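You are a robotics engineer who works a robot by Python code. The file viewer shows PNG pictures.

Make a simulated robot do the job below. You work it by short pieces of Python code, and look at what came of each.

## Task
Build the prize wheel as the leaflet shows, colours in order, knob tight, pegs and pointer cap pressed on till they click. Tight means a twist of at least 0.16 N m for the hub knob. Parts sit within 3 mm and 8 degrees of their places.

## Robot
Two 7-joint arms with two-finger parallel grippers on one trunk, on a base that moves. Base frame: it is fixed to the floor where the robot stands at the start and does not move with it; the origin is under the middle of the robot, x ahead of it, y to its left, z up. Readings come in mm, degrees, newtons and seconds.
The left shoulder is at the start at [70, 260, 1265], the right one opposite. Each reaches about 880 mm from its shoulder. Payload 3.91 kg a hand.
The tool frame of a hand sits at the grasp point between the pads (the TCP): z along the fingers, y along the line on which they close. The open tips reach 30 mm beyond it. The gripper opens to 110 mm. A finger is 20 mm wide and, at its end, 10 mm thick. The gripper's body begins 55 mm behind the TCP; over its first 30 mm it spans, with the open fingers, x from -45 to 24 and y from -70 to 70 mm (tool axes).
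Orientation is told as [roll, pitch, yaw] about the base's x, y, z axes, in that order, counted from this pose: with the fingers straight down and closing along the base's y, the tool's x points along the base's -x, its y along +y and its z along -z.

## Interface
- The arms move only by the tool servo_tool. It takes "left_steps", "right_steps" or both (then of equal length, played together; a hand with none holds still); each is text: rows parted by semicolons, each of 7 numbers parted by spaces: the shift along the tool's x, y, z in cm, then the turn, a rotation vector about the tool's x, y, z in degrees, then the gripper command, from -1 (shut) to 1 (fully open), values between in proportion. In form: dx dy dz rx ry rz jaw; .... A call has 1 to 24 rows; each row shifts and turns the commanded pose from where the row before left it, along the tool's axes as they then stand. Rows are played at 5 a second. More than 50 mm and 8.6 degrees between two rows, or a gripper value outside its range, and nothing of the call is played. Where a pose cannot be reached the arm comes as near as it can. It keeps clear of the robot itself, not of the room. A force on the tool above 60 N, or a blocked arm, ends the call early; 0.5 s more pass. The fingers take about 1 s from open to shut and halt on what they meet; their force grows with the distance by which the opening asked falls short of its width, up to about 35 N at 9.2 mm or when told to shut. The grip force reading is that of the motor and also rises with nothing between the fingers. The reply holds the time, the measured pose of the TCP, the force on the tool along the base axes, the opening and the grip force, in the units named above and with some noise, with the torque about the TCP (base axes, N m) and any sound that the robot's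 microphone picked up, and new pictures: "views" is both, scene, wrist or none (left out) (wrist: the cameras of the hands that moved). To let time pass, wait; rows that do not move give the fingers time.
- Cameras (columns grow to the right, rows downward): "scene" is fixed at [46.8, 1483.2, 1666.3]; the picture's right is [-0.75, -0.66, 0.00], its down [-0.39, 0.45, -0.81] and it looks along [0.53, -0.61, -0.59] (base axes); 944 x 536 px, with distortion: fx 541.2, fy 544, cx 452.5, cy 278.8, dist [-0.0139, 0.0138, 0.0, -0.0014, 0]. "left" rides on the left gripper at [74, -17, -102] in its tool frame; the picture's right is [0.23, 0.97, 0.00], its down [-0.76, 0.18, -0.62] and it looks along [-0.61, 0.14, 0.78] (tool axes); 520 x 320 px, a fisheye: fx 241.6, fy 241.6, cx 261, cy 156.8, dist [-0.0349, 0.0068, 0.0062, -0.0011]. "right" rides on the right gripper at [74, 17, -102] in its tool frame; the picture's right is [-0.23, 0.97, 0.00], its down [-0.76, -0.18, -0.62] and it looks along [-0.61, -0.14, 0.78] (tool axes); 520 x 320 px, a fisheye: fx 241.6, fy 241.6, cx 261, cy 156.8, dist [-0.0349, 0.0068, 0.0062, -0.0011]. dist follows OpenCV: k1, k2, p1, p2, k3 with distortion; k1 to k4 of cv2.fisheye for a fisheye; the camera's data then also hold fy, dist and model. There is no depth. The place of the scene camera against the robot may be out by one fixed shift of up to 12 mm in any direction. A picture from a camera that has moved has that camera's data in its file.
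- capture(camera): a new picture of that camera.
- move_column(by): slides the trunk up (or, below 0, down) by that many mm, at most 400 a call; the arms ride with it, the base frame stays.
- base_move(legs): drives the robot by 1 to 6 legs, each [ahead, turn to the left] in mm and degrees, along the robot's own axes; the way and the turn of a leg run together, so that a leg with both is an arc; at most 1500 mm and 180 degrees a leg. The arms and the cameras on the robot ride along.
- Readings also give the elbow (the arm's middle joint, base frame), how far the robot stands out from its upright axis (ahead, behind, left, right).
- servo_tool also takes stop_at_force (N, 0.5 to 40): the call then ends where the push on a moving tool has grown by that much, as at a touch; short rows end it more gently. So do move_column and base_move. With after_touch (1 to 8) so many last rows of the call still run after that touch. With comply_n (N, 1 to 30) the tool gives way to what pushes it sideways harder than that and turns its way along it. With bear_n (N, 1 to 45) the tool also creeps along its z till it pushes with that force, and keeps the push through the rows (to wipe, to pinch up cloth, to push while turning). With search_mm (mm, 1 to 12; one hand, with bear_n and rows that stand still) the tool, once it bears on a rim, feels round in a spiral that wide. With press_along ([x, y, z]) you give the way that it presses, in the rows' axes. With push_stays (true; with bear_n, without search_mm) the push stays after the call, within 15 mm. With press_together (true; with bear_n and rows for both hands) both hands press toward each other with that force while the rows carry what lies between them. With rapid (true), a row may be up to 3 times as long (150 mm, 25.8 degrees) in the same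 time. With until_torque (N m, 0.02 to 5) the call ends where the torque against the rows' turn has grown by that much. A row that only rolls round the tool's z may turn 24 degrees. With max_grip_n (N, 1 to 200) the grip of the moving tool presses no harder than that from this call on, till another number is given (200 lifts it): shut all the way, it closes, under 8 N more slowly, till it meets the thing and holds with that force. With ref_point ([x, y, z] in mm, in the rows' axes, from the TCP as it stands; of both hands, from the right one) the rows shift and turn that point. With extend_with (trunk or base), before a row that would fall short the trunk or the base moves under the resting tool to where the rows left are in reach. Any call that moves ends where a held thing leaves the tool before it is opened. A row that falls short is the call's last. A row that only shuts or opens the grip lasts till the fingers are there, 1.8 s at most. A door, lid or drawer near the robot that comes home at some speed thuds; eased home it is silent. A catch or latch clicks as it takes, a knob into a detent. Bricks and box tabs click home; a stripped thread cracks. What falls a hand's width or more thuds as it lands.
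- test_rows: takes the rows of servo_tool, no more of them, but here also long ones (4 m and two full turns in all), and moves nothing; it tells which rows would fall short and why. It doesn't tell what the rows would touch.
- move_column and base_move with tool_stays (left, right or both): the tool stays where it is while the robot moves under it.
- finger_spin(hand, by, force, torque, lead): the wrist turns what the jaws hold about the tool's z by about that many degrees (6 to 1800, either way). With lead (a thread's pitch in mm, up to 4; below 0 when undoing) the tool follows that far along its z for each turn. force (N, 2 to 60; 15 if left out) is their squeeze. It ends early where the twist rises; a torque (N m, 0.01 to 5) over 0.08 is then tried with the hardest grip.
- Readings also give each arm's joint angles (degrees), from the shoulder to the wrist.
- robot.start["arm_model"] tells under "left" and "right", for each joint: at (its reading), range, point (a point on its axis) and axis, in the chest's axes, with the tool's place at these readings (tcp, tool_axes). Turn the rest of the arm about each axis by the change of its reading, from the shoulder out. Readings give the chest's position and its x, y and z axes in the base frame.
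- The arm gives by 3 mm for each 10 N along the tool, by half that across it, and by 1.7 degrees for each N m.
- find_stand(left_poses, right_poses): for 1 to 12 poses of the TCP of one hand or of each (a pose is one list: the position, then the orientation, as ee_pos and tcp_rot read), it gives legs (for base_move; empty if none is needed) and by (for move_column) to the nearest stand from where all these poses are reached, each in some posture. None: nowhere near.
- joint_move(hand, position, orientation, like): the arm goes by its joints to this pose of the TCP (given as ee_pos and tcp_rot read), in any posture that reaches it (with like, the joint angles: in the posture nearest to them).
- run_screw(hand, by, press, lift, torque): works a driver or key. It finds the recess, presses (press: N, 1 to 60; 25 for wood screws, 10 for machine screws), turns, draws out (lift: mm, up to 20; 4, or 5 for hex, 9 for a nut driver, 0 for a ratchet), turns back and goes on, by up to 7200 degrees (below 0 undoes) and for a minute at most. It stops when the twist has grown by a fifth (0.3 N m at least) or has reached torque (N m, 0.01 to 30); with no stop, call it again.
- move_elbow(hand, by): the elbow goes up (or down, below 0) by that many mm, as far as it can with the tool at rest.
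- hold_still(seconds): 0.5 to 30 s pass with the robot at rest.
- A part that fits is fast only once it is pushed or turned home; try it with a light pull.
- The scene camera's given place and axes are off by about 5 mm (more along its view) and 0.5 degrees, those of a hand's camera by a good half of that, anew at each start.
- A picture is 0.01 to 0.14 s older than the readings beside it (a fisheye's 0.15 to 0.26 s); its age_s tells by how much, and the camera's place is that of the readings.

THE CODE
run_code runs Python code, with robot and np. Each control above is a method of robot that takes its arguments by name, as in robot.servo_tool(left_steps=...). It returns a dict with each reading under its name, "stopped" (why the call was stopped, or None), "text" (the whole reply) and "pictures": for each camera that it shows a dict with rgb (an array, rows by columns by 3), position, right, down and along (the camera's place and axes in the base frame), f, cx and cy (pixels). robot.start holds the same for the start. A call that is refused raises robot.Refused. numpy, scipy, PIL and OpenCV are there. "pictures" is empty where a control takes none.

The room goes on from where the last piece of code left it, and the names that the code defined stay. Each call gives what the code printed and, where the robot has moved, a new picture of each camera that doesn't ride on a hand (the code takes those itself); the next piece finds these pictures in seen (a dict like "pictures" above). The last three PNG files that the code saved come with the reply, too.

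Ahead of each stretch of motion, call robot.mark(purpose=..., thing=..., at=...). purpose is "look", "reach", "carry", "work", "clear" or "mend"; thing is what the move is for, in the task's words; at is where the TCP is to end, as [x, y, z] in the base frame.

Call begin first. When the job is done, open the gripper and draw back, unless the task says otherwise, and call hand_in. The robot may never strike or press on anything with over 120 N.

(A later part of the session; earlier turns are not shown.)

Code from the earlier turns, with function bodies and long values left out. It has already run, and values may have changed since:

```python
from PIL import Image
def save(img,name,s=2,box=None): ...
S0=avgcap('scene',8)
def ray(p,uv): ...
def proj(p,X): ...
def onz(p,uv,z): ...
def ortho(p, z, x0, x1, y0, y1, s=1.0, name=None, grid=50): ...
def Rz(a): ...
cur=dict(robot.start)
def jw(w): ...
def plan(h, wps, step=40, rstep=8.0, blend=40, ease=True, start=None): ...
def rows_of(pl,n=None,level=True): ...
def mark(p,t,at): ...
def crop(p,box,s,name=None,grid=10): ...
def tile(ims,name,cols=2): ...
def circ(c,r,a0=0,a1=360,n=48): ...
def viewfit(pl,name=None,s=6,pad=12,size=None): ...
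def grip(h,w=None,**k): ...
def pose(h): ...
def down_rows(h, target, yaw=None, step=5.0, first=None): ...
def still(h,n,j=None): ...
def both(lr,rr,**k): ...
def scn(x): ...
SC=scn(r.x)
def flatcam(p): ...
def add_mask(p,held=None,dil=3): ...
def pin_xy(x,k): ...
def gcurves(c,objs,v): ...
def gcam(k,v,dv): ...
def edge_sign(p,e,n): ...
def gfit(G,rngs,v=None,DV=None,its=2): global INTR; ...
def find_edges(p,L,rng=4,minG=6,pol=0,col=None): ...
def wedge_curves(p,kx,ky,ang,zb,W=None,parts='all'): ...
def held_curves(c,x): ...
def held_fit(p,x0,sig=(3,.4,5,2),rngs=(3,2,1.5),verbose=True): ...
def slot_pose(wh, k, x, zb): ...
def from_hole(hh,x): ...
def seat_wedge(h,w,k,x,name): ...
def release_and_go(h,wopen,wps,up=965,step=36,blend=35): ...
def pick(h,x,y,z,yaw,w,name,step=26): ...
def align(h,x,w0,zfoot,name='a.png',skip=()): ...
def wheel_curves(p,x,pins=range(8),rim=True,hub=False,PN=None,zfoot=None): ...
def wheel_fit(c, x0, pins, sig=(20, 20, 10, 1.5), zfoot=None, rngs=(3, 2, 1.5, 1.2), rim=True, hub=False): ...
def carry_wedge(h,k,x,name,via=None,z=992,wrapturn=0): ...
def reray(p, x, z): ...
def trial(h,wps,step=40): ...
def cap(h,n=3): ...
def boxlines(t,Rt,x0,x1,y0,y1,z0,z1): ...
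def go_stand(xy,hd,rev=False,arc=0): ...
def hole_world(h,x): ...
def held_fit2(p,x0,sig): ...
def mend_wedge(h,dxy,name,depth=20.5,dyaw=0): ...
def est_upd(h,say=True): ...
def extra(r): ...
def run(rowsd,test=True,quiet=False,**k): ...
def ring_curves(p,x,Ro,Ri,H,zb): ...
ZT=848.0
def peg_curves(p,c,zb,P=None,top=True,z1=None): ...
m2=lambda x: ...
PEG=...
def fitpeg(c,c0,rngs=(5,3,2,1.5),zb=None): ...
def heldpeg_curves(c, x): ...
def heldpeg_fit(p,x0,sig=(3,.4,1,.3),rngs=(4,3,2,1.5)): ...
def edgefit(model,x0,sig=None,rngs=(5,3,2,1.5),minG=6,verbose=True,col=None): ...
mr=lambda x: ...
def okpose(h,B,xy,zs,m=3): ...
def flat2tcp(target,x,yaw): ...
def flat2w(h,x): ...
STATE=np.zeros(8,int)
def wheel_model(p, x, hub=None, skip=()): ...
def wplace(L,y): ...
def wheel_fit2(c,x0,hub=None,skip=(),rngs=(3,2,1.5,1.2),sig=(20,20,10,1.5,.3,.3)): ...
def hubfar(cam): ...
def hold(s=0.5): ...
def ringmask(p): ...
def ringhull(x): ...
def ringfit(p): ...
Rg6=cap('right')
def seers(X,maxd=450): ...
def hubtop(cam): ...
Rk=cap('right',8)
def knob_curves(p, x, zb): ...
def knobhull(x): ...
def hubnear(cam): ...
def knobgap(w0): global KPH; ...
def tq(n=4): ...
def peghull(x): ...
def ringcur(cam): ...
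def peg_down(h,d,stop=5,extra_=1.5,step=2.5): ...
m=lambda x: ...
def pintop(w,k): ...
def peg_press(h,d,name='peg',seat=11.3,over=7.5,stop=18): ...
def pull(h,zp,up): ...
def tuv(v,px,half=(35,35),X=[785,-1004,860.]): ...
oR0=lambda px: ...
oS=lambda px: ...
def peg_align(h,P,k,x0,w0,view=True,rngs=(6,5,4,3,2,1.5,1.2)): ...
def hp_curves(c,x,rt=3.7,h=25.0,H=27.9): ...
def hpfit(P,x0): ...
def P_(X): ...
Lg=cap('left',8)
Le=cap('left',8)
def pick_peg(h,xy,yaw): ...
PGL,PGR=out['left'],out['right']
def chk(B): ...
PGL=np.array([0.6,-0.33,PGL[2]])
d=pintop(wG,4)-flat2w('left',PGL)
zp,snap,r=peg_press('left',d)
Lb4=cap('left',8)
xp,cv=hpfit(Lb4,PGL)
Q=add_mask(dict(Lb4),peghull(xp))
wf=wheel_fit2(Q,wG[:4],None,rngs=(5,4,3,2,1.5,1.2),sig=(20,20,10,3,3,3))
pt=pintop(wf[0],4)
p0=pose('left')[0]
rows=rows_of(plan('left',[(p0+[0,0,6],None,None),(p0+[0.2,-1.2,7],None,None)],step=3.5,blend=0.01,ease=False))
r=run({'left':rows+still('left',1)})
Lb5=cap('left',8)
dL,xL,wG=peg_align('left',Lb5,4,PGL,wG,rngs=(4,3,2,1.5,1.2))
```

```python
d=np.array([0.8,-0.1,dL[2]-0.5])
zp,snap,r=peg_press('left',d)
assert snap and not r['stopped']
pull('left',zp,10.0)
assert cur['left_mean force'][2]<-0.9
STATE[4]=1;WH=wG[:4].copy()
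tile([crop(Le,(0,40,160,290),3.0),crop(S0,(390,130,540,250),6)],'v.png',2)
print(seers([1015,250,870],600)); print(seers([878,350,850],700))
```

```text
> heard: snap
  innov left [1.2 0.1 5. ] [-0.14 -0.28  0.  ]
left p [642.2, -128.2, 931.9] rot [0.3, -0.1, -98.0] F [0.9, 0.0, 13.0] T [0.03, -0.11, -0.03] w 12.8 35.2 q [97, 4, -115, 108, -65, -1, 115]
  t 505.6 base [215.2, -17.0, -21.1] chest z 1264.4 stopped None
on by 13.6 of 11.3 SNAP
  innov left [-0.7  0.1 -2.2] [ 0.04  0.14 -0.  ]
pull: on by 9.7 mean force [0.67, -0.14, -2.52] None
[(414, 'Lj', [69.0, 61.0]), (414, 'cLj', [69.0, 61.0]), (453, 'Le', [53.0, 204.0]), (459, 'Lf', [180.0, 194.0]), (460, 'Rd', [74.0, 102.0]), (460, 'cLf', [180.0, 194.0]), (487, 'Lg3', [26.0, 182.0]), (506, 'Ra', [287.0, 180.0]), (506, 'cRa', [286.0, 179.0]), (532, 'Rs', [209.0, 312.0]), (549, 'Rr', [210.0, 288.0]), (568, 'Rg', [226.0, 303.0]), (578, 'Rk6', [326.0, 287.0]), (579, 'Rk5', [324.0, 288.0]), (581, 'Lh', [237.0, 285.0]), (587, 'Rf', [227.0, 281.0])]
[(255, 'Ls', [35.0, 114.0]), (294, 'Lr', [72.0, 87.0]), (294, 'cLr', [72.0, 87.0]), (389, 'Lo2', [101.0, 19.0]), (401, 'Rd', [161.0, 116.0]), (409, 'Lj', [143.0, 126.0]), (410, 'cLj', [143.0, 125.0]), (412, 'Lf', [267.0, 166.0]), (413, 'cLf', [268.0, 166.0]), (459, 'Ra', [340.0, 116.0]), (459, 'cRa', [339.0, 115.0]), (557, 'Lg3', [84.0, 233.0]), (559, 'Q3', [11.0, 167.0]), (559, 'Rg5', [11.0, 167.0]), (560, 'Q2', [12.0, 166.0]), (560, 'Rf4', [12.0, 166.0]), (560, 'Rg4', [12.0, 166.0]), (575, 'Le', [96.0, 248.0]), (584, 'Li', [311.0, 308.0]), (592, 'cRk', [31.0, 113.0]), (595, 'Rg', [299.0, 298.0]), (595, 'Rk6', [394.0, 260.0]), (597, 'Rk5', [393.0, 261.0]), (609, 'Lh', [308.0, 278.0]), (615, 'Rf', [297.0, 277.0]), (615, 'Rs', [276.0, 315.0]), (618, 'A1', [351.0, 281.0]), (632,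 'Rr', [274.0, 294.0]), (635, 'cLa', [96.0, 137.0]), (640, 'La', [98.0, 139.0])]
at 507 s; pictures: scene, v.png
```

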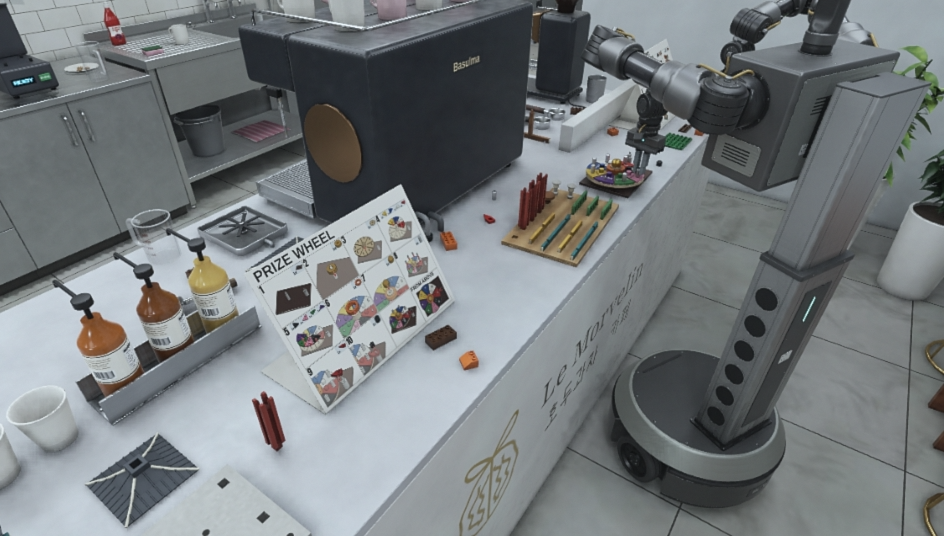

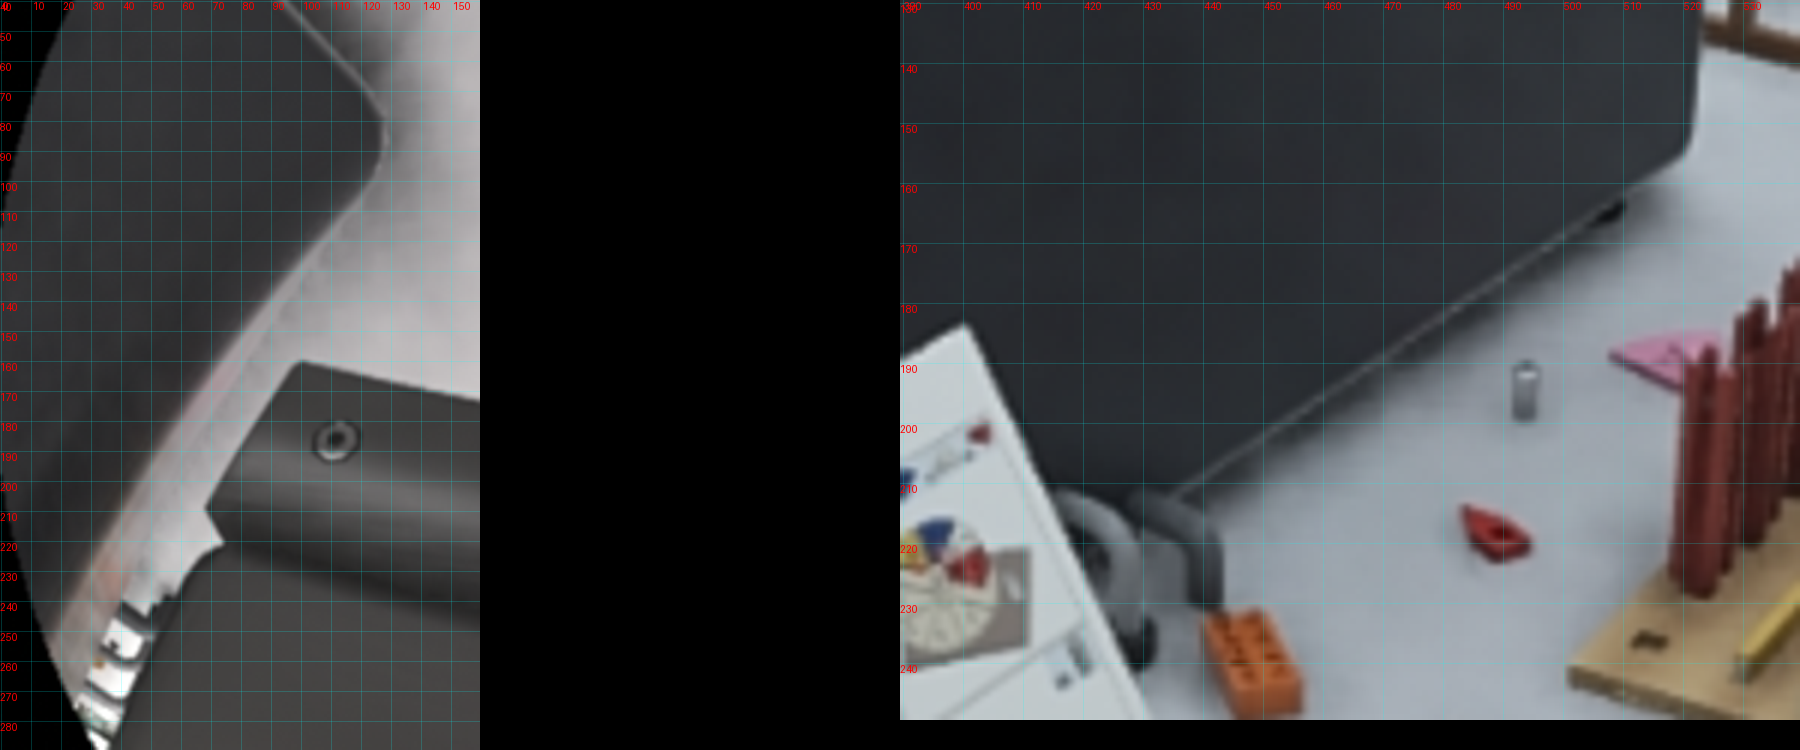

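```python
def plane(p,uvs):
    D=np.array([ray(p,u)[0] for u in uvs]);n=np.linalg.svd(D)[2][-1];return n,n@p['position']
n1,c1=plane(Le,[(122,101),(101,130),(80,161),(50,210)]);n2,c2=plane(SC,[(519,156),(470,190),(437,212.5)])
print(Le['position'])
for y in (-30,100,232,350):
    s=np.linalg.solve([[n1[0],n1[2]],[n2[0],n2[2]]],[c1-n1[1]*y,c2-n2[1]*y]);print(y,s)
ims=[]
for k,z in [('Ls',850),('cLr',850),('Rd',850),('cLj',850)]:
    v=globals()[k]
    ims.append(ortho(v,854,838,938,300,400,s=6,grid=20))
tile([i if isinstance(i,Image.Image) else Image.fromarray(i) for i in ims],'v.png',2)
```

```text
[1037.58 -168.75 1039.99]
-30 [1035.05  882.34]
100 [1025.36  878.43]
232 [1015.53  874.45]
350 [1006.75  870.9 ]
at 507 s; pictures: v.png
```

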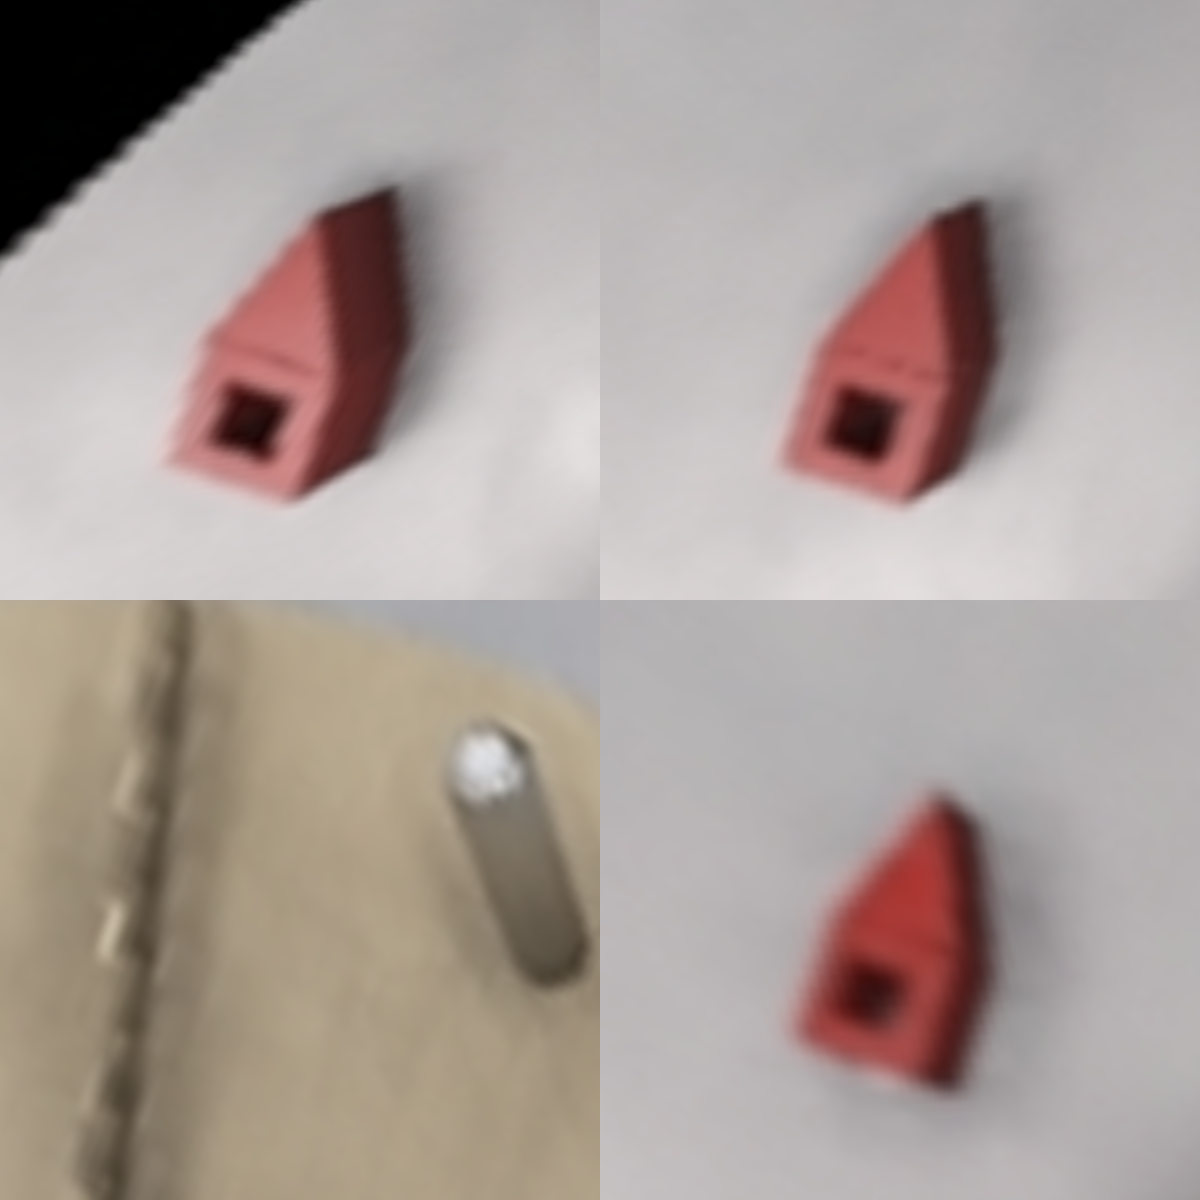

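```python
D=PEG['D']+[-1.5,-1]
mark('clear','peg',[642,-128,985])
grip('left',19,quiet=True)
p0=pose('left')[0]
lr=rows_of(plan('left',[([p0[0],p0[1],975],262,jw(19)),([p0[0]+30,p0[1]+35,1005],272,jw(24)),([890,165,1000],352,jw(28)),([D[0]-14,D[1]-2,948],366.5,jw(28))],step=38,blend=32))
pk=pin_xy(WH,5);tgR=flat2tcp([pk[0],pk[1],WH[3]+17.6+3.5],PGR,135);print(tgR)
rr=still('right',6)+rows_of(plan('right',[([tgR[0]-10,tgR[1]-12,1000],133,None),(tgR,135,None)],step=34,blend=35))
print(len(lr),len(rr))
mark('carry','peg',tgR)
r=both(lr+still('left',1,jw(28)),rr+still('right',1))
hold()
Ld=cap('left',8);Rc3=cap('right',8)
save(Ld['rgb'],'v3.png',s=2)
dR,xR,wG=peg_align('right',Rc3,5,PGR,WH)
```

```text
innov left [ 0.4 -0.4  2. ] [ 0.03  0.12 -0.  ]
[ 667.23 -181.46  949.56]
16 16
  innov left [0.6 0.3 2.6] [ 0.31 -0.07  0.1 ]
  innov right [ 0.2  1.3 -1.1] [ 0.    0.28 -0.1 ]
left p [931.3, 229.0, 950.6] rot [0.3, -0.1, 6.6] F [0.6, -0.8, -0.9] T [-0.01, -0.01, -0.03] w 27.4 0.0 q [99, 46, -122, 70, -68, 14, 143]
right p [667.4, -180.2, 948.5] rot [0.2, -0.2, 134.9] F [-0.6, 0.4, -0.3] T [0.0, 0.02, 0.02] w 12.4 34.5 q [99, -4, -116, 92, -63, 9, 30]
  t 511.1 base [215.2, -17.0, -21.1] chest z 1266.1 stopped None
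fit [-0.45  0.3 ] n 42 med|res| 0.38 px
fit [ 718.06 -123.26    2.84  883.97   -0.08   -0.14] n 184 med|res| 0.19 px
pin top [ 666.33 -180.31  901.52] peg underside [ 667.13 -180.49  904.24] diff [-0.8   0.18 -2.72]
at 512 s; pictures: scene, v3.png, v.png, v2.png
```

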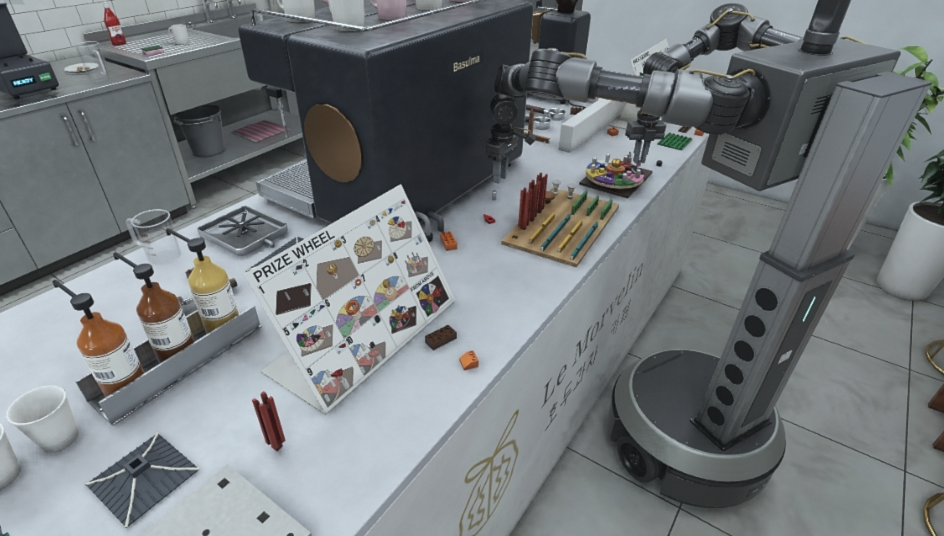

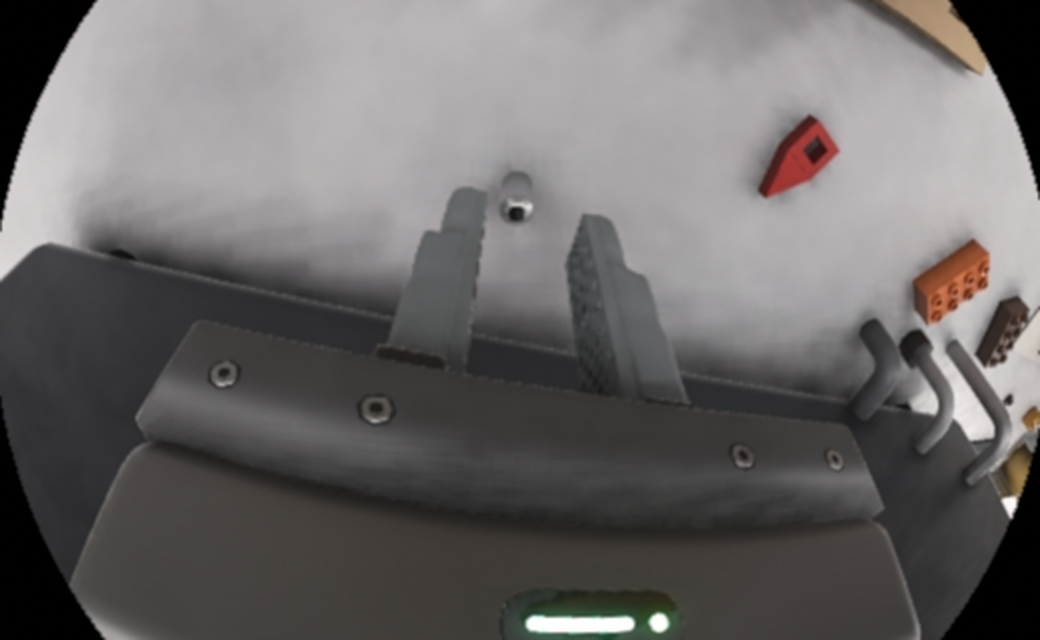

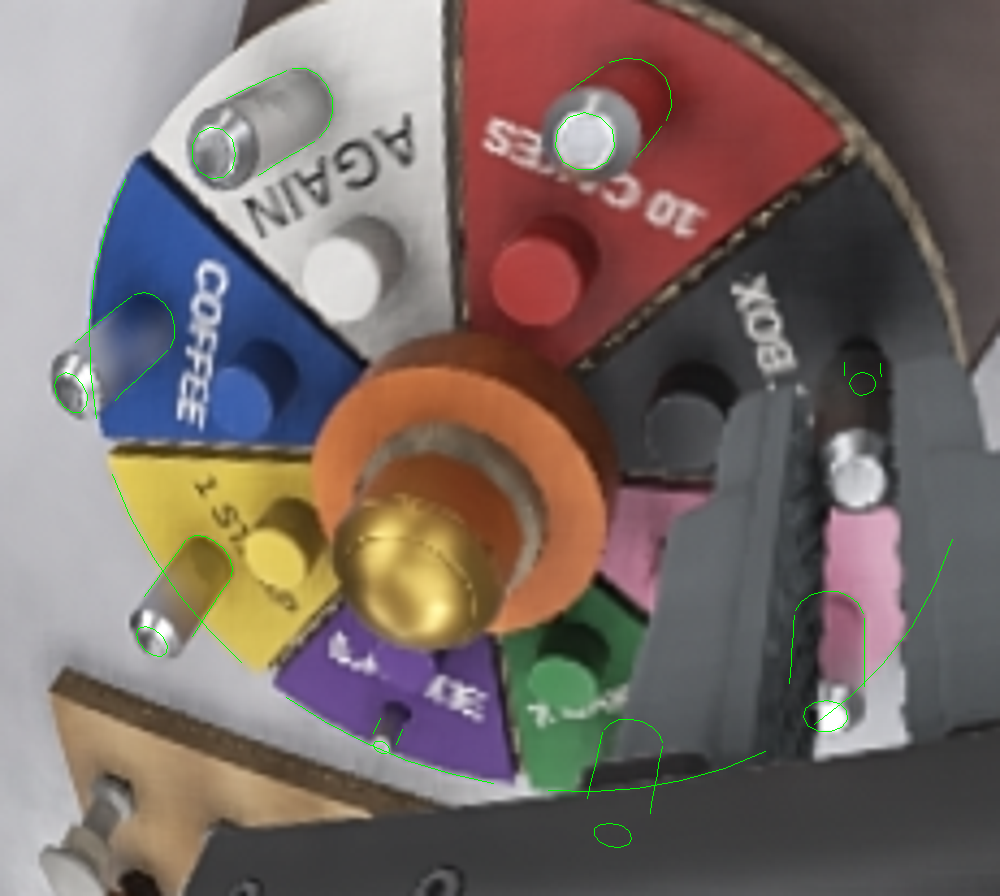

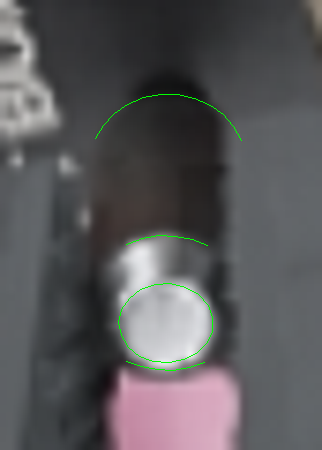

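```python
PGR=np.array([-0.28,0.35,-44.5])
d=pintop(wG,5)-flat2w('right',PGR);print(d)
zp,snap,r=peg_press('right',d)
dD=fitpeg(add_mask(dict(Ld)),onz(Ld,(258,106),876)[0][:2]);viewfit(peg_curves(Ld,dD,ZT),'v2.png',size=450)
n3,c3=plane(Ld,[(70,133),(150,150),(260,170),(400,197)])
for y in (100,232,350):
    print(y,np.linalg.solve([[n1[0],n1[2]],[n3[0],n3[2]]],[c1-n1[1]*y,c3-n3[1]*y]))
assert snap and not r['stopped']
pull('right',zp,10.0)
assert cur['right_mean force'][2]<-0.9
STATE[5]=1;WH=wG[:4].copy()
```

```text
[-0.95  0.27 -3.19]
  > heard: snap
  innov right [0.4 1.1 4.9] [ 0.21 -0.07 -0.07]
right p [666.8, -179.7, 932.1] rot [-0.2, -0.1, 134.9] F [0.5, 1.1, 12.4] T [0.02, -0.09, -0.01] w 12.4 35.2 q [98, -5, -117, 91, -62, 7, 29]
  t 514.8 base [215.2, -17.0, -21.1] chest z 1266.2 stopped None
on by 13.4 of 11.3 SNAP
fit [948.15 230.55] n 56 med|res| 0.35 px
100 [1025.33  879.19]
232 [1015.46  875.9 ]
350 [1006.64  872.96]
  innov right [ 0.   1.4 -2.8] [ 0.17 -0.06  0.04]
pull: on by 10.0 mean force [1.15, 1.22, -1.98] None
at 516 s; pictures: scene, v2.png
```

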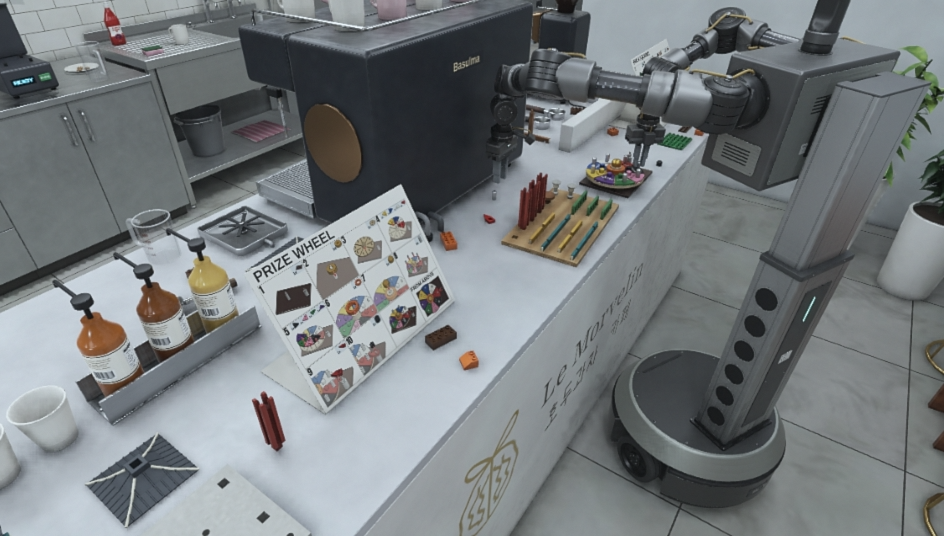

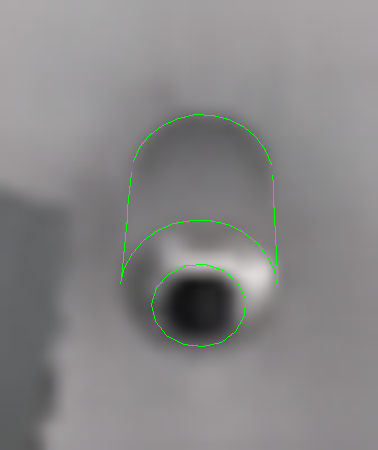

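```python
mark('clear','peg',[667,-180,985])
grip('right',19,quiet=True)
p0=pose('right')[0];CAP=np.array([658.5,-353.])
rr=rows_of(plan('right',[([p0[0],p0[1],972],135,jw(19)),([p0[0]-3,p0[1]-35,990],139,jw(26)),([CAP[0],CAP[1]+15,985],158,jw(34)),([CAP[0],CAP[1],932],160,jw(34))],step=30,blend=25))
lr=rows_of(plan('left',[([dD[0]-2,dD[1],915],366.5,jw(26)),([dD[0],dD[1],892.5],366.5,jw(26))],step=14,blend=10))
print(len(lr),len(rr))
mark('reach','peg',[dD[0],dD[1],892.5])
r=both(lr,rr+still('right',1,jw(34)))
assert np.linalg.norm(cur['left_contact_force'])<4
grip('left')
hold()
Ld2=cap('left',8);Rcap=cap('right',8)
zb=848.6-(pose('left')[0][2]+cur['left_ee_pos'][2])/2
x0=Rz(-366.5-180)@np.r_[np.array(dD[:2])-pose('left')[0][:2],0]
PGL,cv=hpfit(Ld2,[x0[0],-0.2,zb]);viewfit(cv,'v3.png',size=450);print(PGL,x0)
save(Rcap['rgb'],'v.png',s=2)
```

```text
innov right [-0.7  0.3  1.4] [ 0.07  0.02 -0.07]
6 10
  innov left [-0.2  2.1  0. ] [0.4  0.05 0.  ]
  innov right [1.6 0.6 2. ] [-0.09  0.03  0.  ]
left p [947.9, 232.7, 892.5] rot [0.4, 0.0, 6.5] F [-0.7, -0.1, 0.3] T [-0.02, 0.0, -0.02] w 26.2 0.1 q [91, 42, -122, 59, -63, 16, 139]
right p [660.1, -352.4, 934.0] rot [0.1, 0.0, 160.0] F [-0.7, -0.2, -0.3] T [-0.01, 0.04, 0.0] w 33.7 0.0 q [102, 15, -126, 96, -56, 8, -11]
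  t 519.4 base [215.2, -17.0, -21.1] chest z 1264.0 stopped None
  innov left [ 0.1  1.6 -0.2] [0.3  0.03 0.  ]
left p [948.2, 232.6, 892.3] rot [0.4, 0.0, 6.5] F [0.7, 1.0, 0.3] T [-0.02, -0.01, -0.05] w 12.5 34.9 q [91, 42, -122, 59, -62, 16, 139]
  t 520.0 base [215.2, -17.0, -21.1] chest z 1264.0 stopped None
fit [-1.25 -0.15] n 41 med|res| 0.27 px
[ -1.25  -0.15 -43.78] [0.06 0.8  0.  ]
at 521 s; pictures: scene, v3.png, v.png
```

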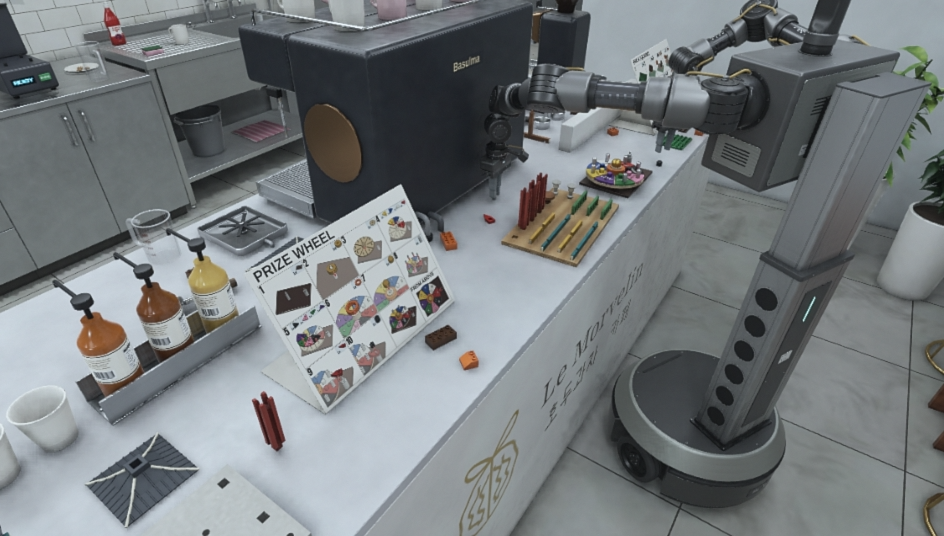

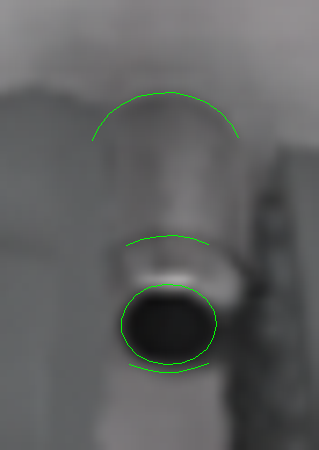

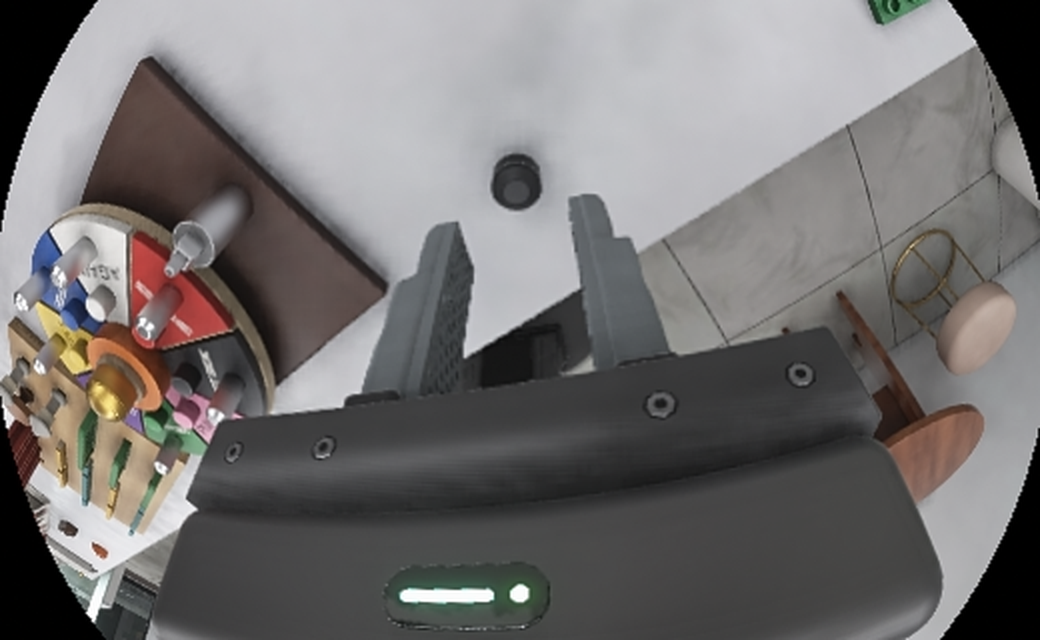

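```python
def near(v,X,half,s):
    uv=proj(v,np.array([X],float))[0];u0,v0=int(uv[0]),int(uv[1]);return crop(v,(u0-half,max(0,v0-half),u0+half,max(0,v0-half)+2*half),s)
tile([near(Rcap,[659,-353,858],20,15),near(Lg,[659,-353,858],20,15),near(Rg6,[729,-245,900],35,8.57),near(Rcap,[729,-245,897],35,8.57)],'v.png',2)
print(seers([729,-245,915],260))
```

```text
[(152, 'Q6', [438.0, 30.0]), (152, 'Rg6', [438.0, 30.0]), (159, 'Rh3', [331.0, 105.0]), (171, 'Q3', [418.0, 23.0]), (171, 'Rg5', [418.0, 23.0]), (172, 'Q2', [416.0, 25.0]), (172, 'Rf4', [416.0, 25.0]), (172, 'Rg4', [416.0, 25.0]), (175, 'Rk6', [94.0, 45.0]), (177, 'Rk5', [96.0, 44.0]), (185, 'A1', [81.0, 75.0]), (191, 'Lg3', [456.0, 56.0]), (193, 'Rcap', [85.0, 133.0]), (200, 'Rr', [472.0, 33.0]), (210, 'Rp3', [301.0, 198.0]), (212, 'Rk7', [399.0, 165.0]), (231, 'Rk4', [163.0, 197.0]), (237, 'Le3', [479.0, 111.0]), (237, 'Lp3', [479.0, 138.0]), (239, 'Rk3', [165.0, 189.0]), (243, 'Lp', [471.0, 132.0]), (243, 'Lp2', [474.0, 132.0]), (247, 'Lb4', [341.0, 231.0]), (247, 'Q', [341.0, 231.0]), (250, 'Lb5', [340.0, 225.0]), (251, 'Lb3', [339.0, 223.0])]
at 521 s; pictures: v.png
```

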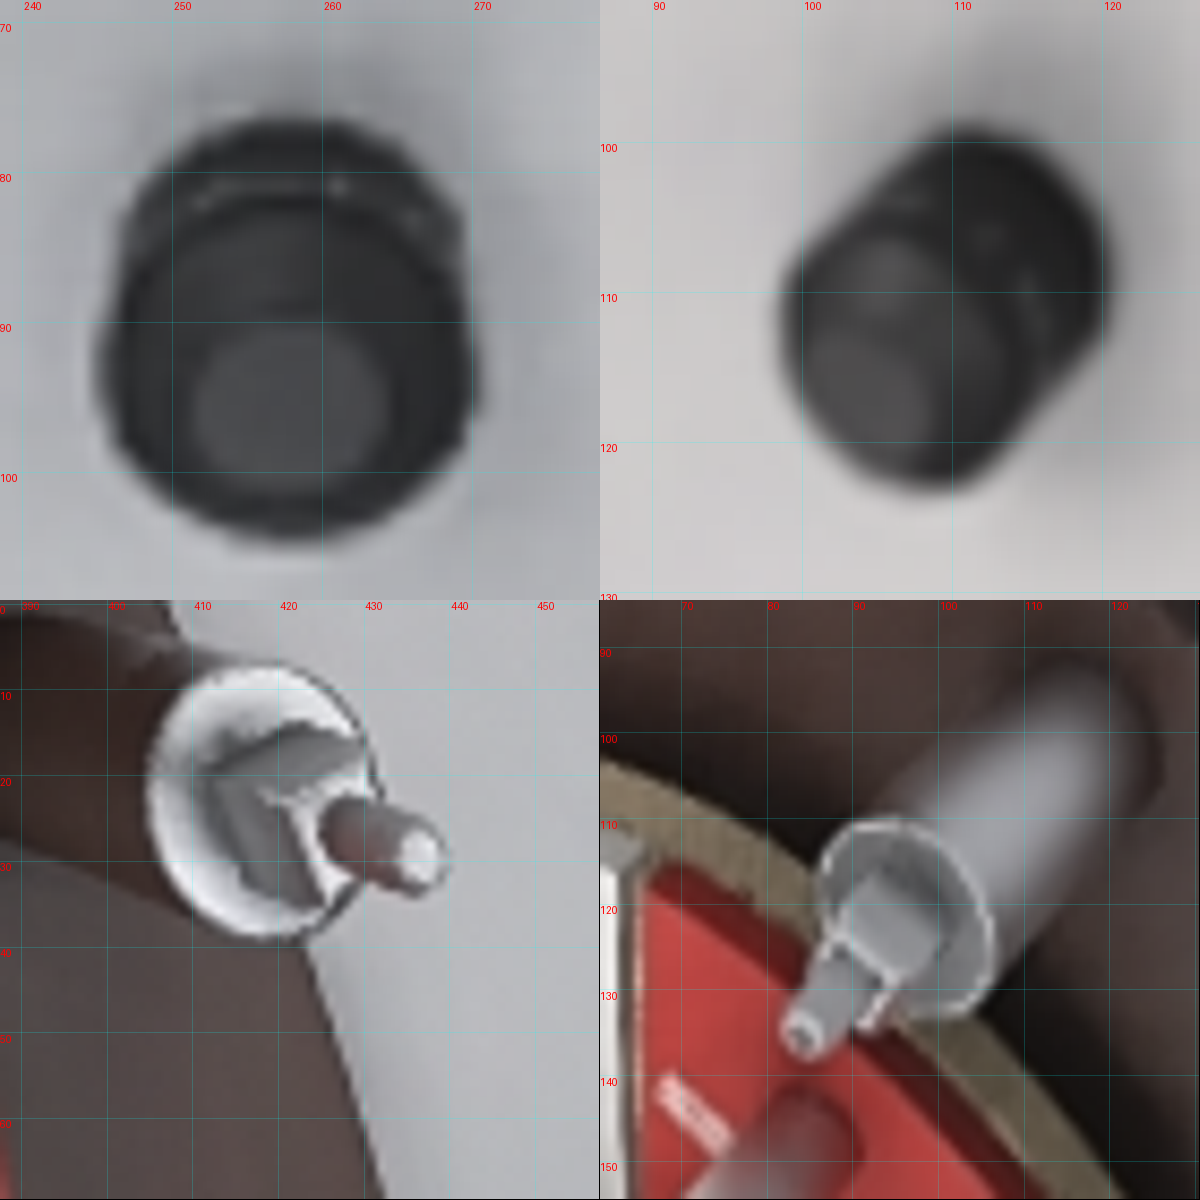

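```python
def cap_curves(p,xy,zb,R,h,H,rt,sides=True):
    v=p['position'][:2]-np.array(xy[:2]);a=np.degrees(np.arctan2(v[1],v[0]))
    out=[circ([xy[0],xy[1],zb],R,a-70,a+70,14),circ([xy[0],xy[1],zb+H],rt,0,360,16),circ([xy[0],xy[1],zb+h],R,a+105,a+255,14)]
    return [(p,L) for L in out]
PC=[Rcap,Rk,Lg]
for P in PC: P.pop('mask',None)
ini=[onz(Rcap,(257.7,95.5),869)[0][:2],onz(Rk,(160.5,24.8),869)[0][:2],onz(Lg,(103.8,116.8),869)[0][:2]]
m=lambda x:sum([cap_curves(P,x[2*i:2*i+2],848.3,*x[6:10]) for i,P in enumerate(PC)],[])
x=edgefit(m,np.r_[np.concatenate(ini),9.5,16,21,5],sig=[5]*6+[2,4,4,2],rngs=(3,2,1.5,1.2),minG=2.5)
viewfit(m(x),'v.png',size=450);CP=dict(R=x[6],h=x[7],H=x[8],rt=x[9]);capxy=x[:2]
```

```text
fit [ 658.44 -351.11  658.54 -352.36  657.76 -353.11    9.87   14.12   18.54    4.89] n 132 med|res| 0.11 px
at 521 s; pictures: v.png
```

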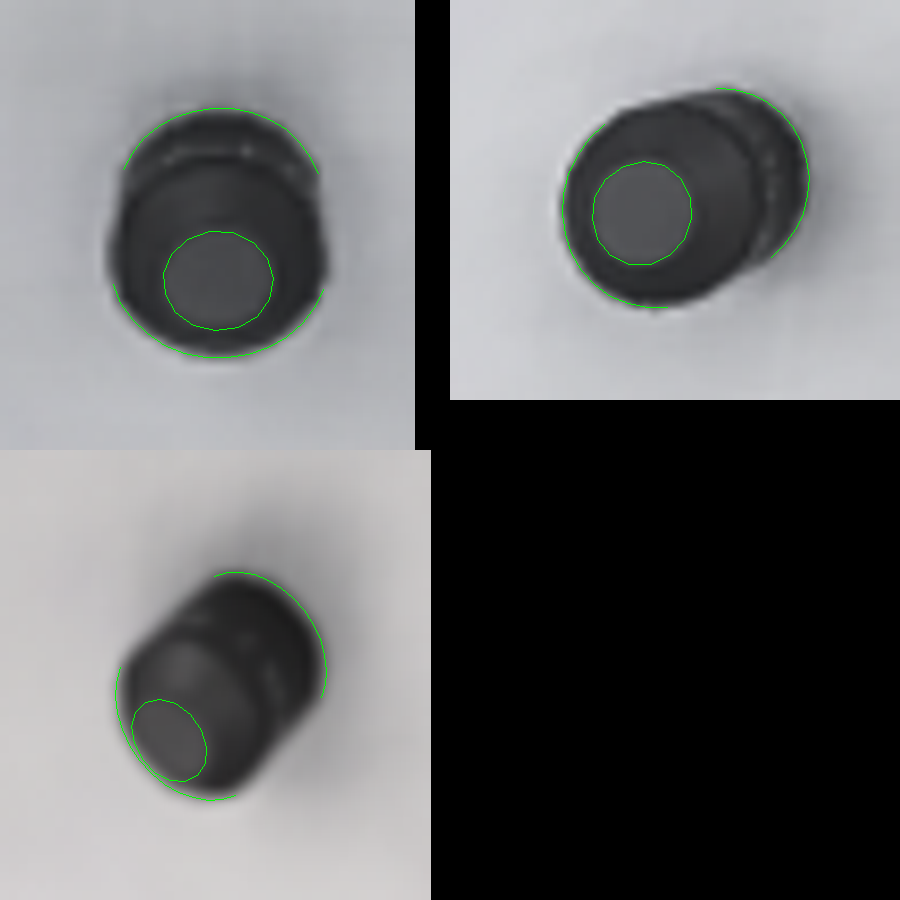

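```python
ok=pick('right',capxy[0],capxy[1],883.8,160,31,'pointer cap',step=20)
hold()
Rcap2=cap('right',8)
zb=848.6-(pose('right')[0][2]+cur['right_ee_pos'][2])/2
def capfit(P,x0):
    c=flatcam(P);c.pop('mask',None)
    m=lambda x:cap_curves(c,x,x0[2],CP['R'],CP['h'],CP['H'],CP['rt'])
    x=edgefit(m,x0[:2],sig=(2,.5),rngs=(3,2,1.5,1.2),minG=2.5);return np.r_[x,x0[2]],m(x)
CPH,cv=capfit(Rcap2,[0,0.2,zb]);viewfit(cv,'v3.png',size=450);print(CPH)
assert ok and 17<cur['right_grip_width']<21
p0=pose('right')[0]
rr=rows_of(plan('right',[([p0[0],p0[1],930],160,None),([610,-440,990],170,None)],step=26,blend=25))
pk=pin_xy(WH,2);tgL=flat2tcp([pk[0],pk[1],WH[3]+17.6+3.5],PGL,215);print(tgL)
p0=pose('left')[0]
lr=rows_of(plan('left',[([p0[0]-1,p0[1],925],366.5,None),([915,205,990],360,None),([820,75,1003],285,None),([tgL[0]+8,tgL[1]+10,998],218,None),(tgL,215,None)],step=36,blend=28))
print(len(lr),len(rr))
mark('carry','peg',tgL)
r=both(lr+still('left',1),rr)
hold()
Ld3=cap('left',8)
dL,xL,wG=peg_align('left',Ld3,2,PGL,WH)
```

```text
innov right [1.1 0.1 0.5] [-0.15  0.16  0.1 ]
  before closing F [-0.5, 0.0, -1.0] p [659.5, -351.0, 884.3]
  innov right [1.1 0.1 0. ] [-0.13  0.14  0.08]
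right p [659.7, -351.0, 883.9] rot [0.2, -0.1, 160.1] F [-0.8, -0.1, -0.8] T [0.01, 0.0, 0.0] w 18.9 34.9 q [95, 14, -126, 92, -56, 4, -14]
  t 522.8 base [215.2, -17.0, -21.1] chest z 1263.3 stopped None
fit [-0.34  0.25] n 40 med|res| 0.20 px
[ -0.34   0.25 -35.34]
[715.18 -45.51 948.85]
23 8
  innov left [ 0.3 -1.6  2.7] [ 0.06 -0.08  0.1 ]
  innov right [ 1.1 -0.3  1.1] [0.02 0.1  0.  ]
left p [715.5, -47.1, 951.5] rot [0.0, 0.1, -144.9] F [0.6, -0.2, 0.3] T [0.02, 0.03, -0.02] w 12.5 35.0 q [104, 18, -123, 110, -59, 3, 56]
right p [611.1, -440.3, 991.1] rot [0.0, -0.1, 170.0] F [-0.6, 0.4, -0.4] T [-0.02, -0.01, 0.0] w 18.9 34.4 q [110, 30, -126, 106, -61, 10, -28]
  t 528.6 base [215.2, -17.0, -21.1] chest z 1265.0 stopped None
fit [-1.28 -0.18] n 38 med|res| 0.30 px
fit [ 718.3  -121.52    3.45  882.63    0.14    0.11] n 127 med|res| 0.21 px
pin top [713.7  -44.7  900.43] peg underside [714.39 -46.92 905.94] diff [-0.69  2.22 -5.51]
at 529 s; pictures: scene, v3.png, v.png, v2.png
```

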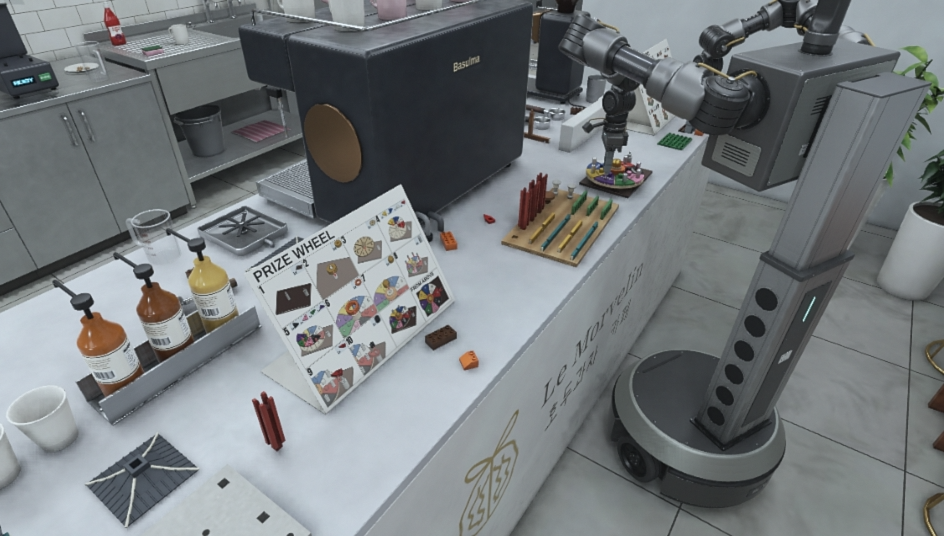

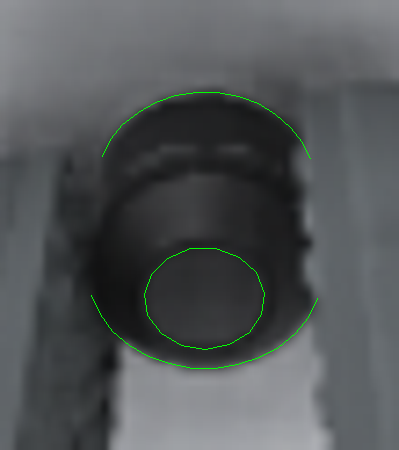

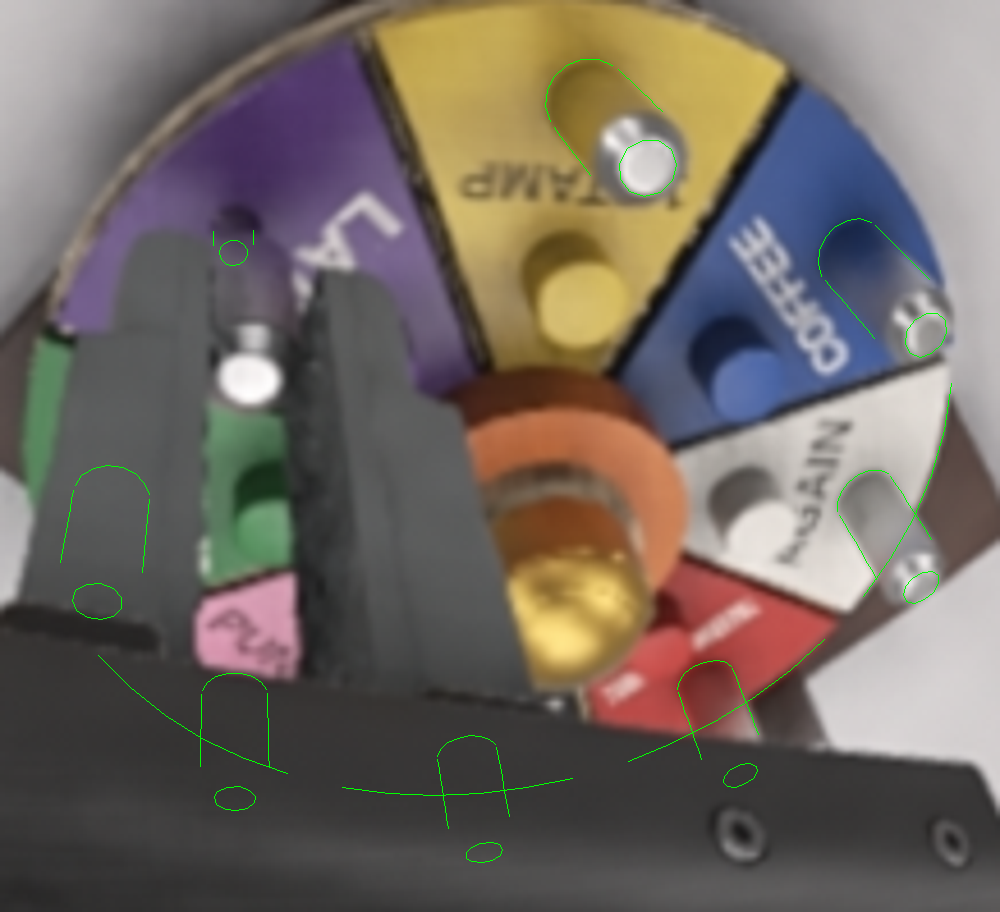

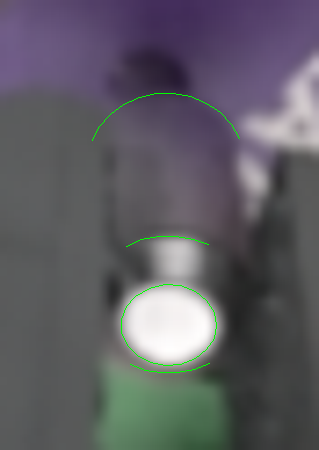

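```python
hold()
Ld3=cap('left',8)
dL,xL,wG=peg_align('left',Ld3,2,PGL,wG,view=False,rngs=(3,2,1.5,1.2))
p0=pose('left')[0];f1=p0+[dL[0],dL[1],dL[2]+2.8]
r=run({'left':down_rows('left',f1)+still('left',1)})
hold()
Ld4=cap('left',8)
dL,xL,wG=peg_align('left',Ld4,2,PGL,wG,rngs=(4,3,2,1.5,1.2))
```

```text
fit [-1.28 -0.18] n 38 med|res| 0.35 px
fit [ 718.36 -121.74    3.42  882.54    0.1     0.08] n 126 med|res| 0.22 px
pin top [713.79 -44.91 900.28] peg underside [714.42 -46.98 906.04] diff [-0.62  2.07 -5.76]
  innov left [0.8 0.1 1.7] [-0.02 -0.14 -0.04]
left p [715.5, -44.0, 948.6] rot [0.1, 0.1, -145.0] F [-0.7, 0.0, -0.2] T [0.01, -0.01, -0.02] w 12.5 35.0 q [103, 18, -123, 111, -59, 2, 56]
  t 530.3 base [215.2, -17.0, -21.1] chest z 1265.0 stopped None
fit [-1.34 -0.18] n 41 med|res| 0.29 px
fit [ 718.79 -121.76    3.38  882.61    0.04    0.12] n 122 med|res| 0.24 px
pin top [714.29 -44.91 900.27] peg underside [713.93 -44.97 903.51] diff [ 0.36  0.06 -3.24]
at 531 s; pictures: scene, v.png, v2.png
```

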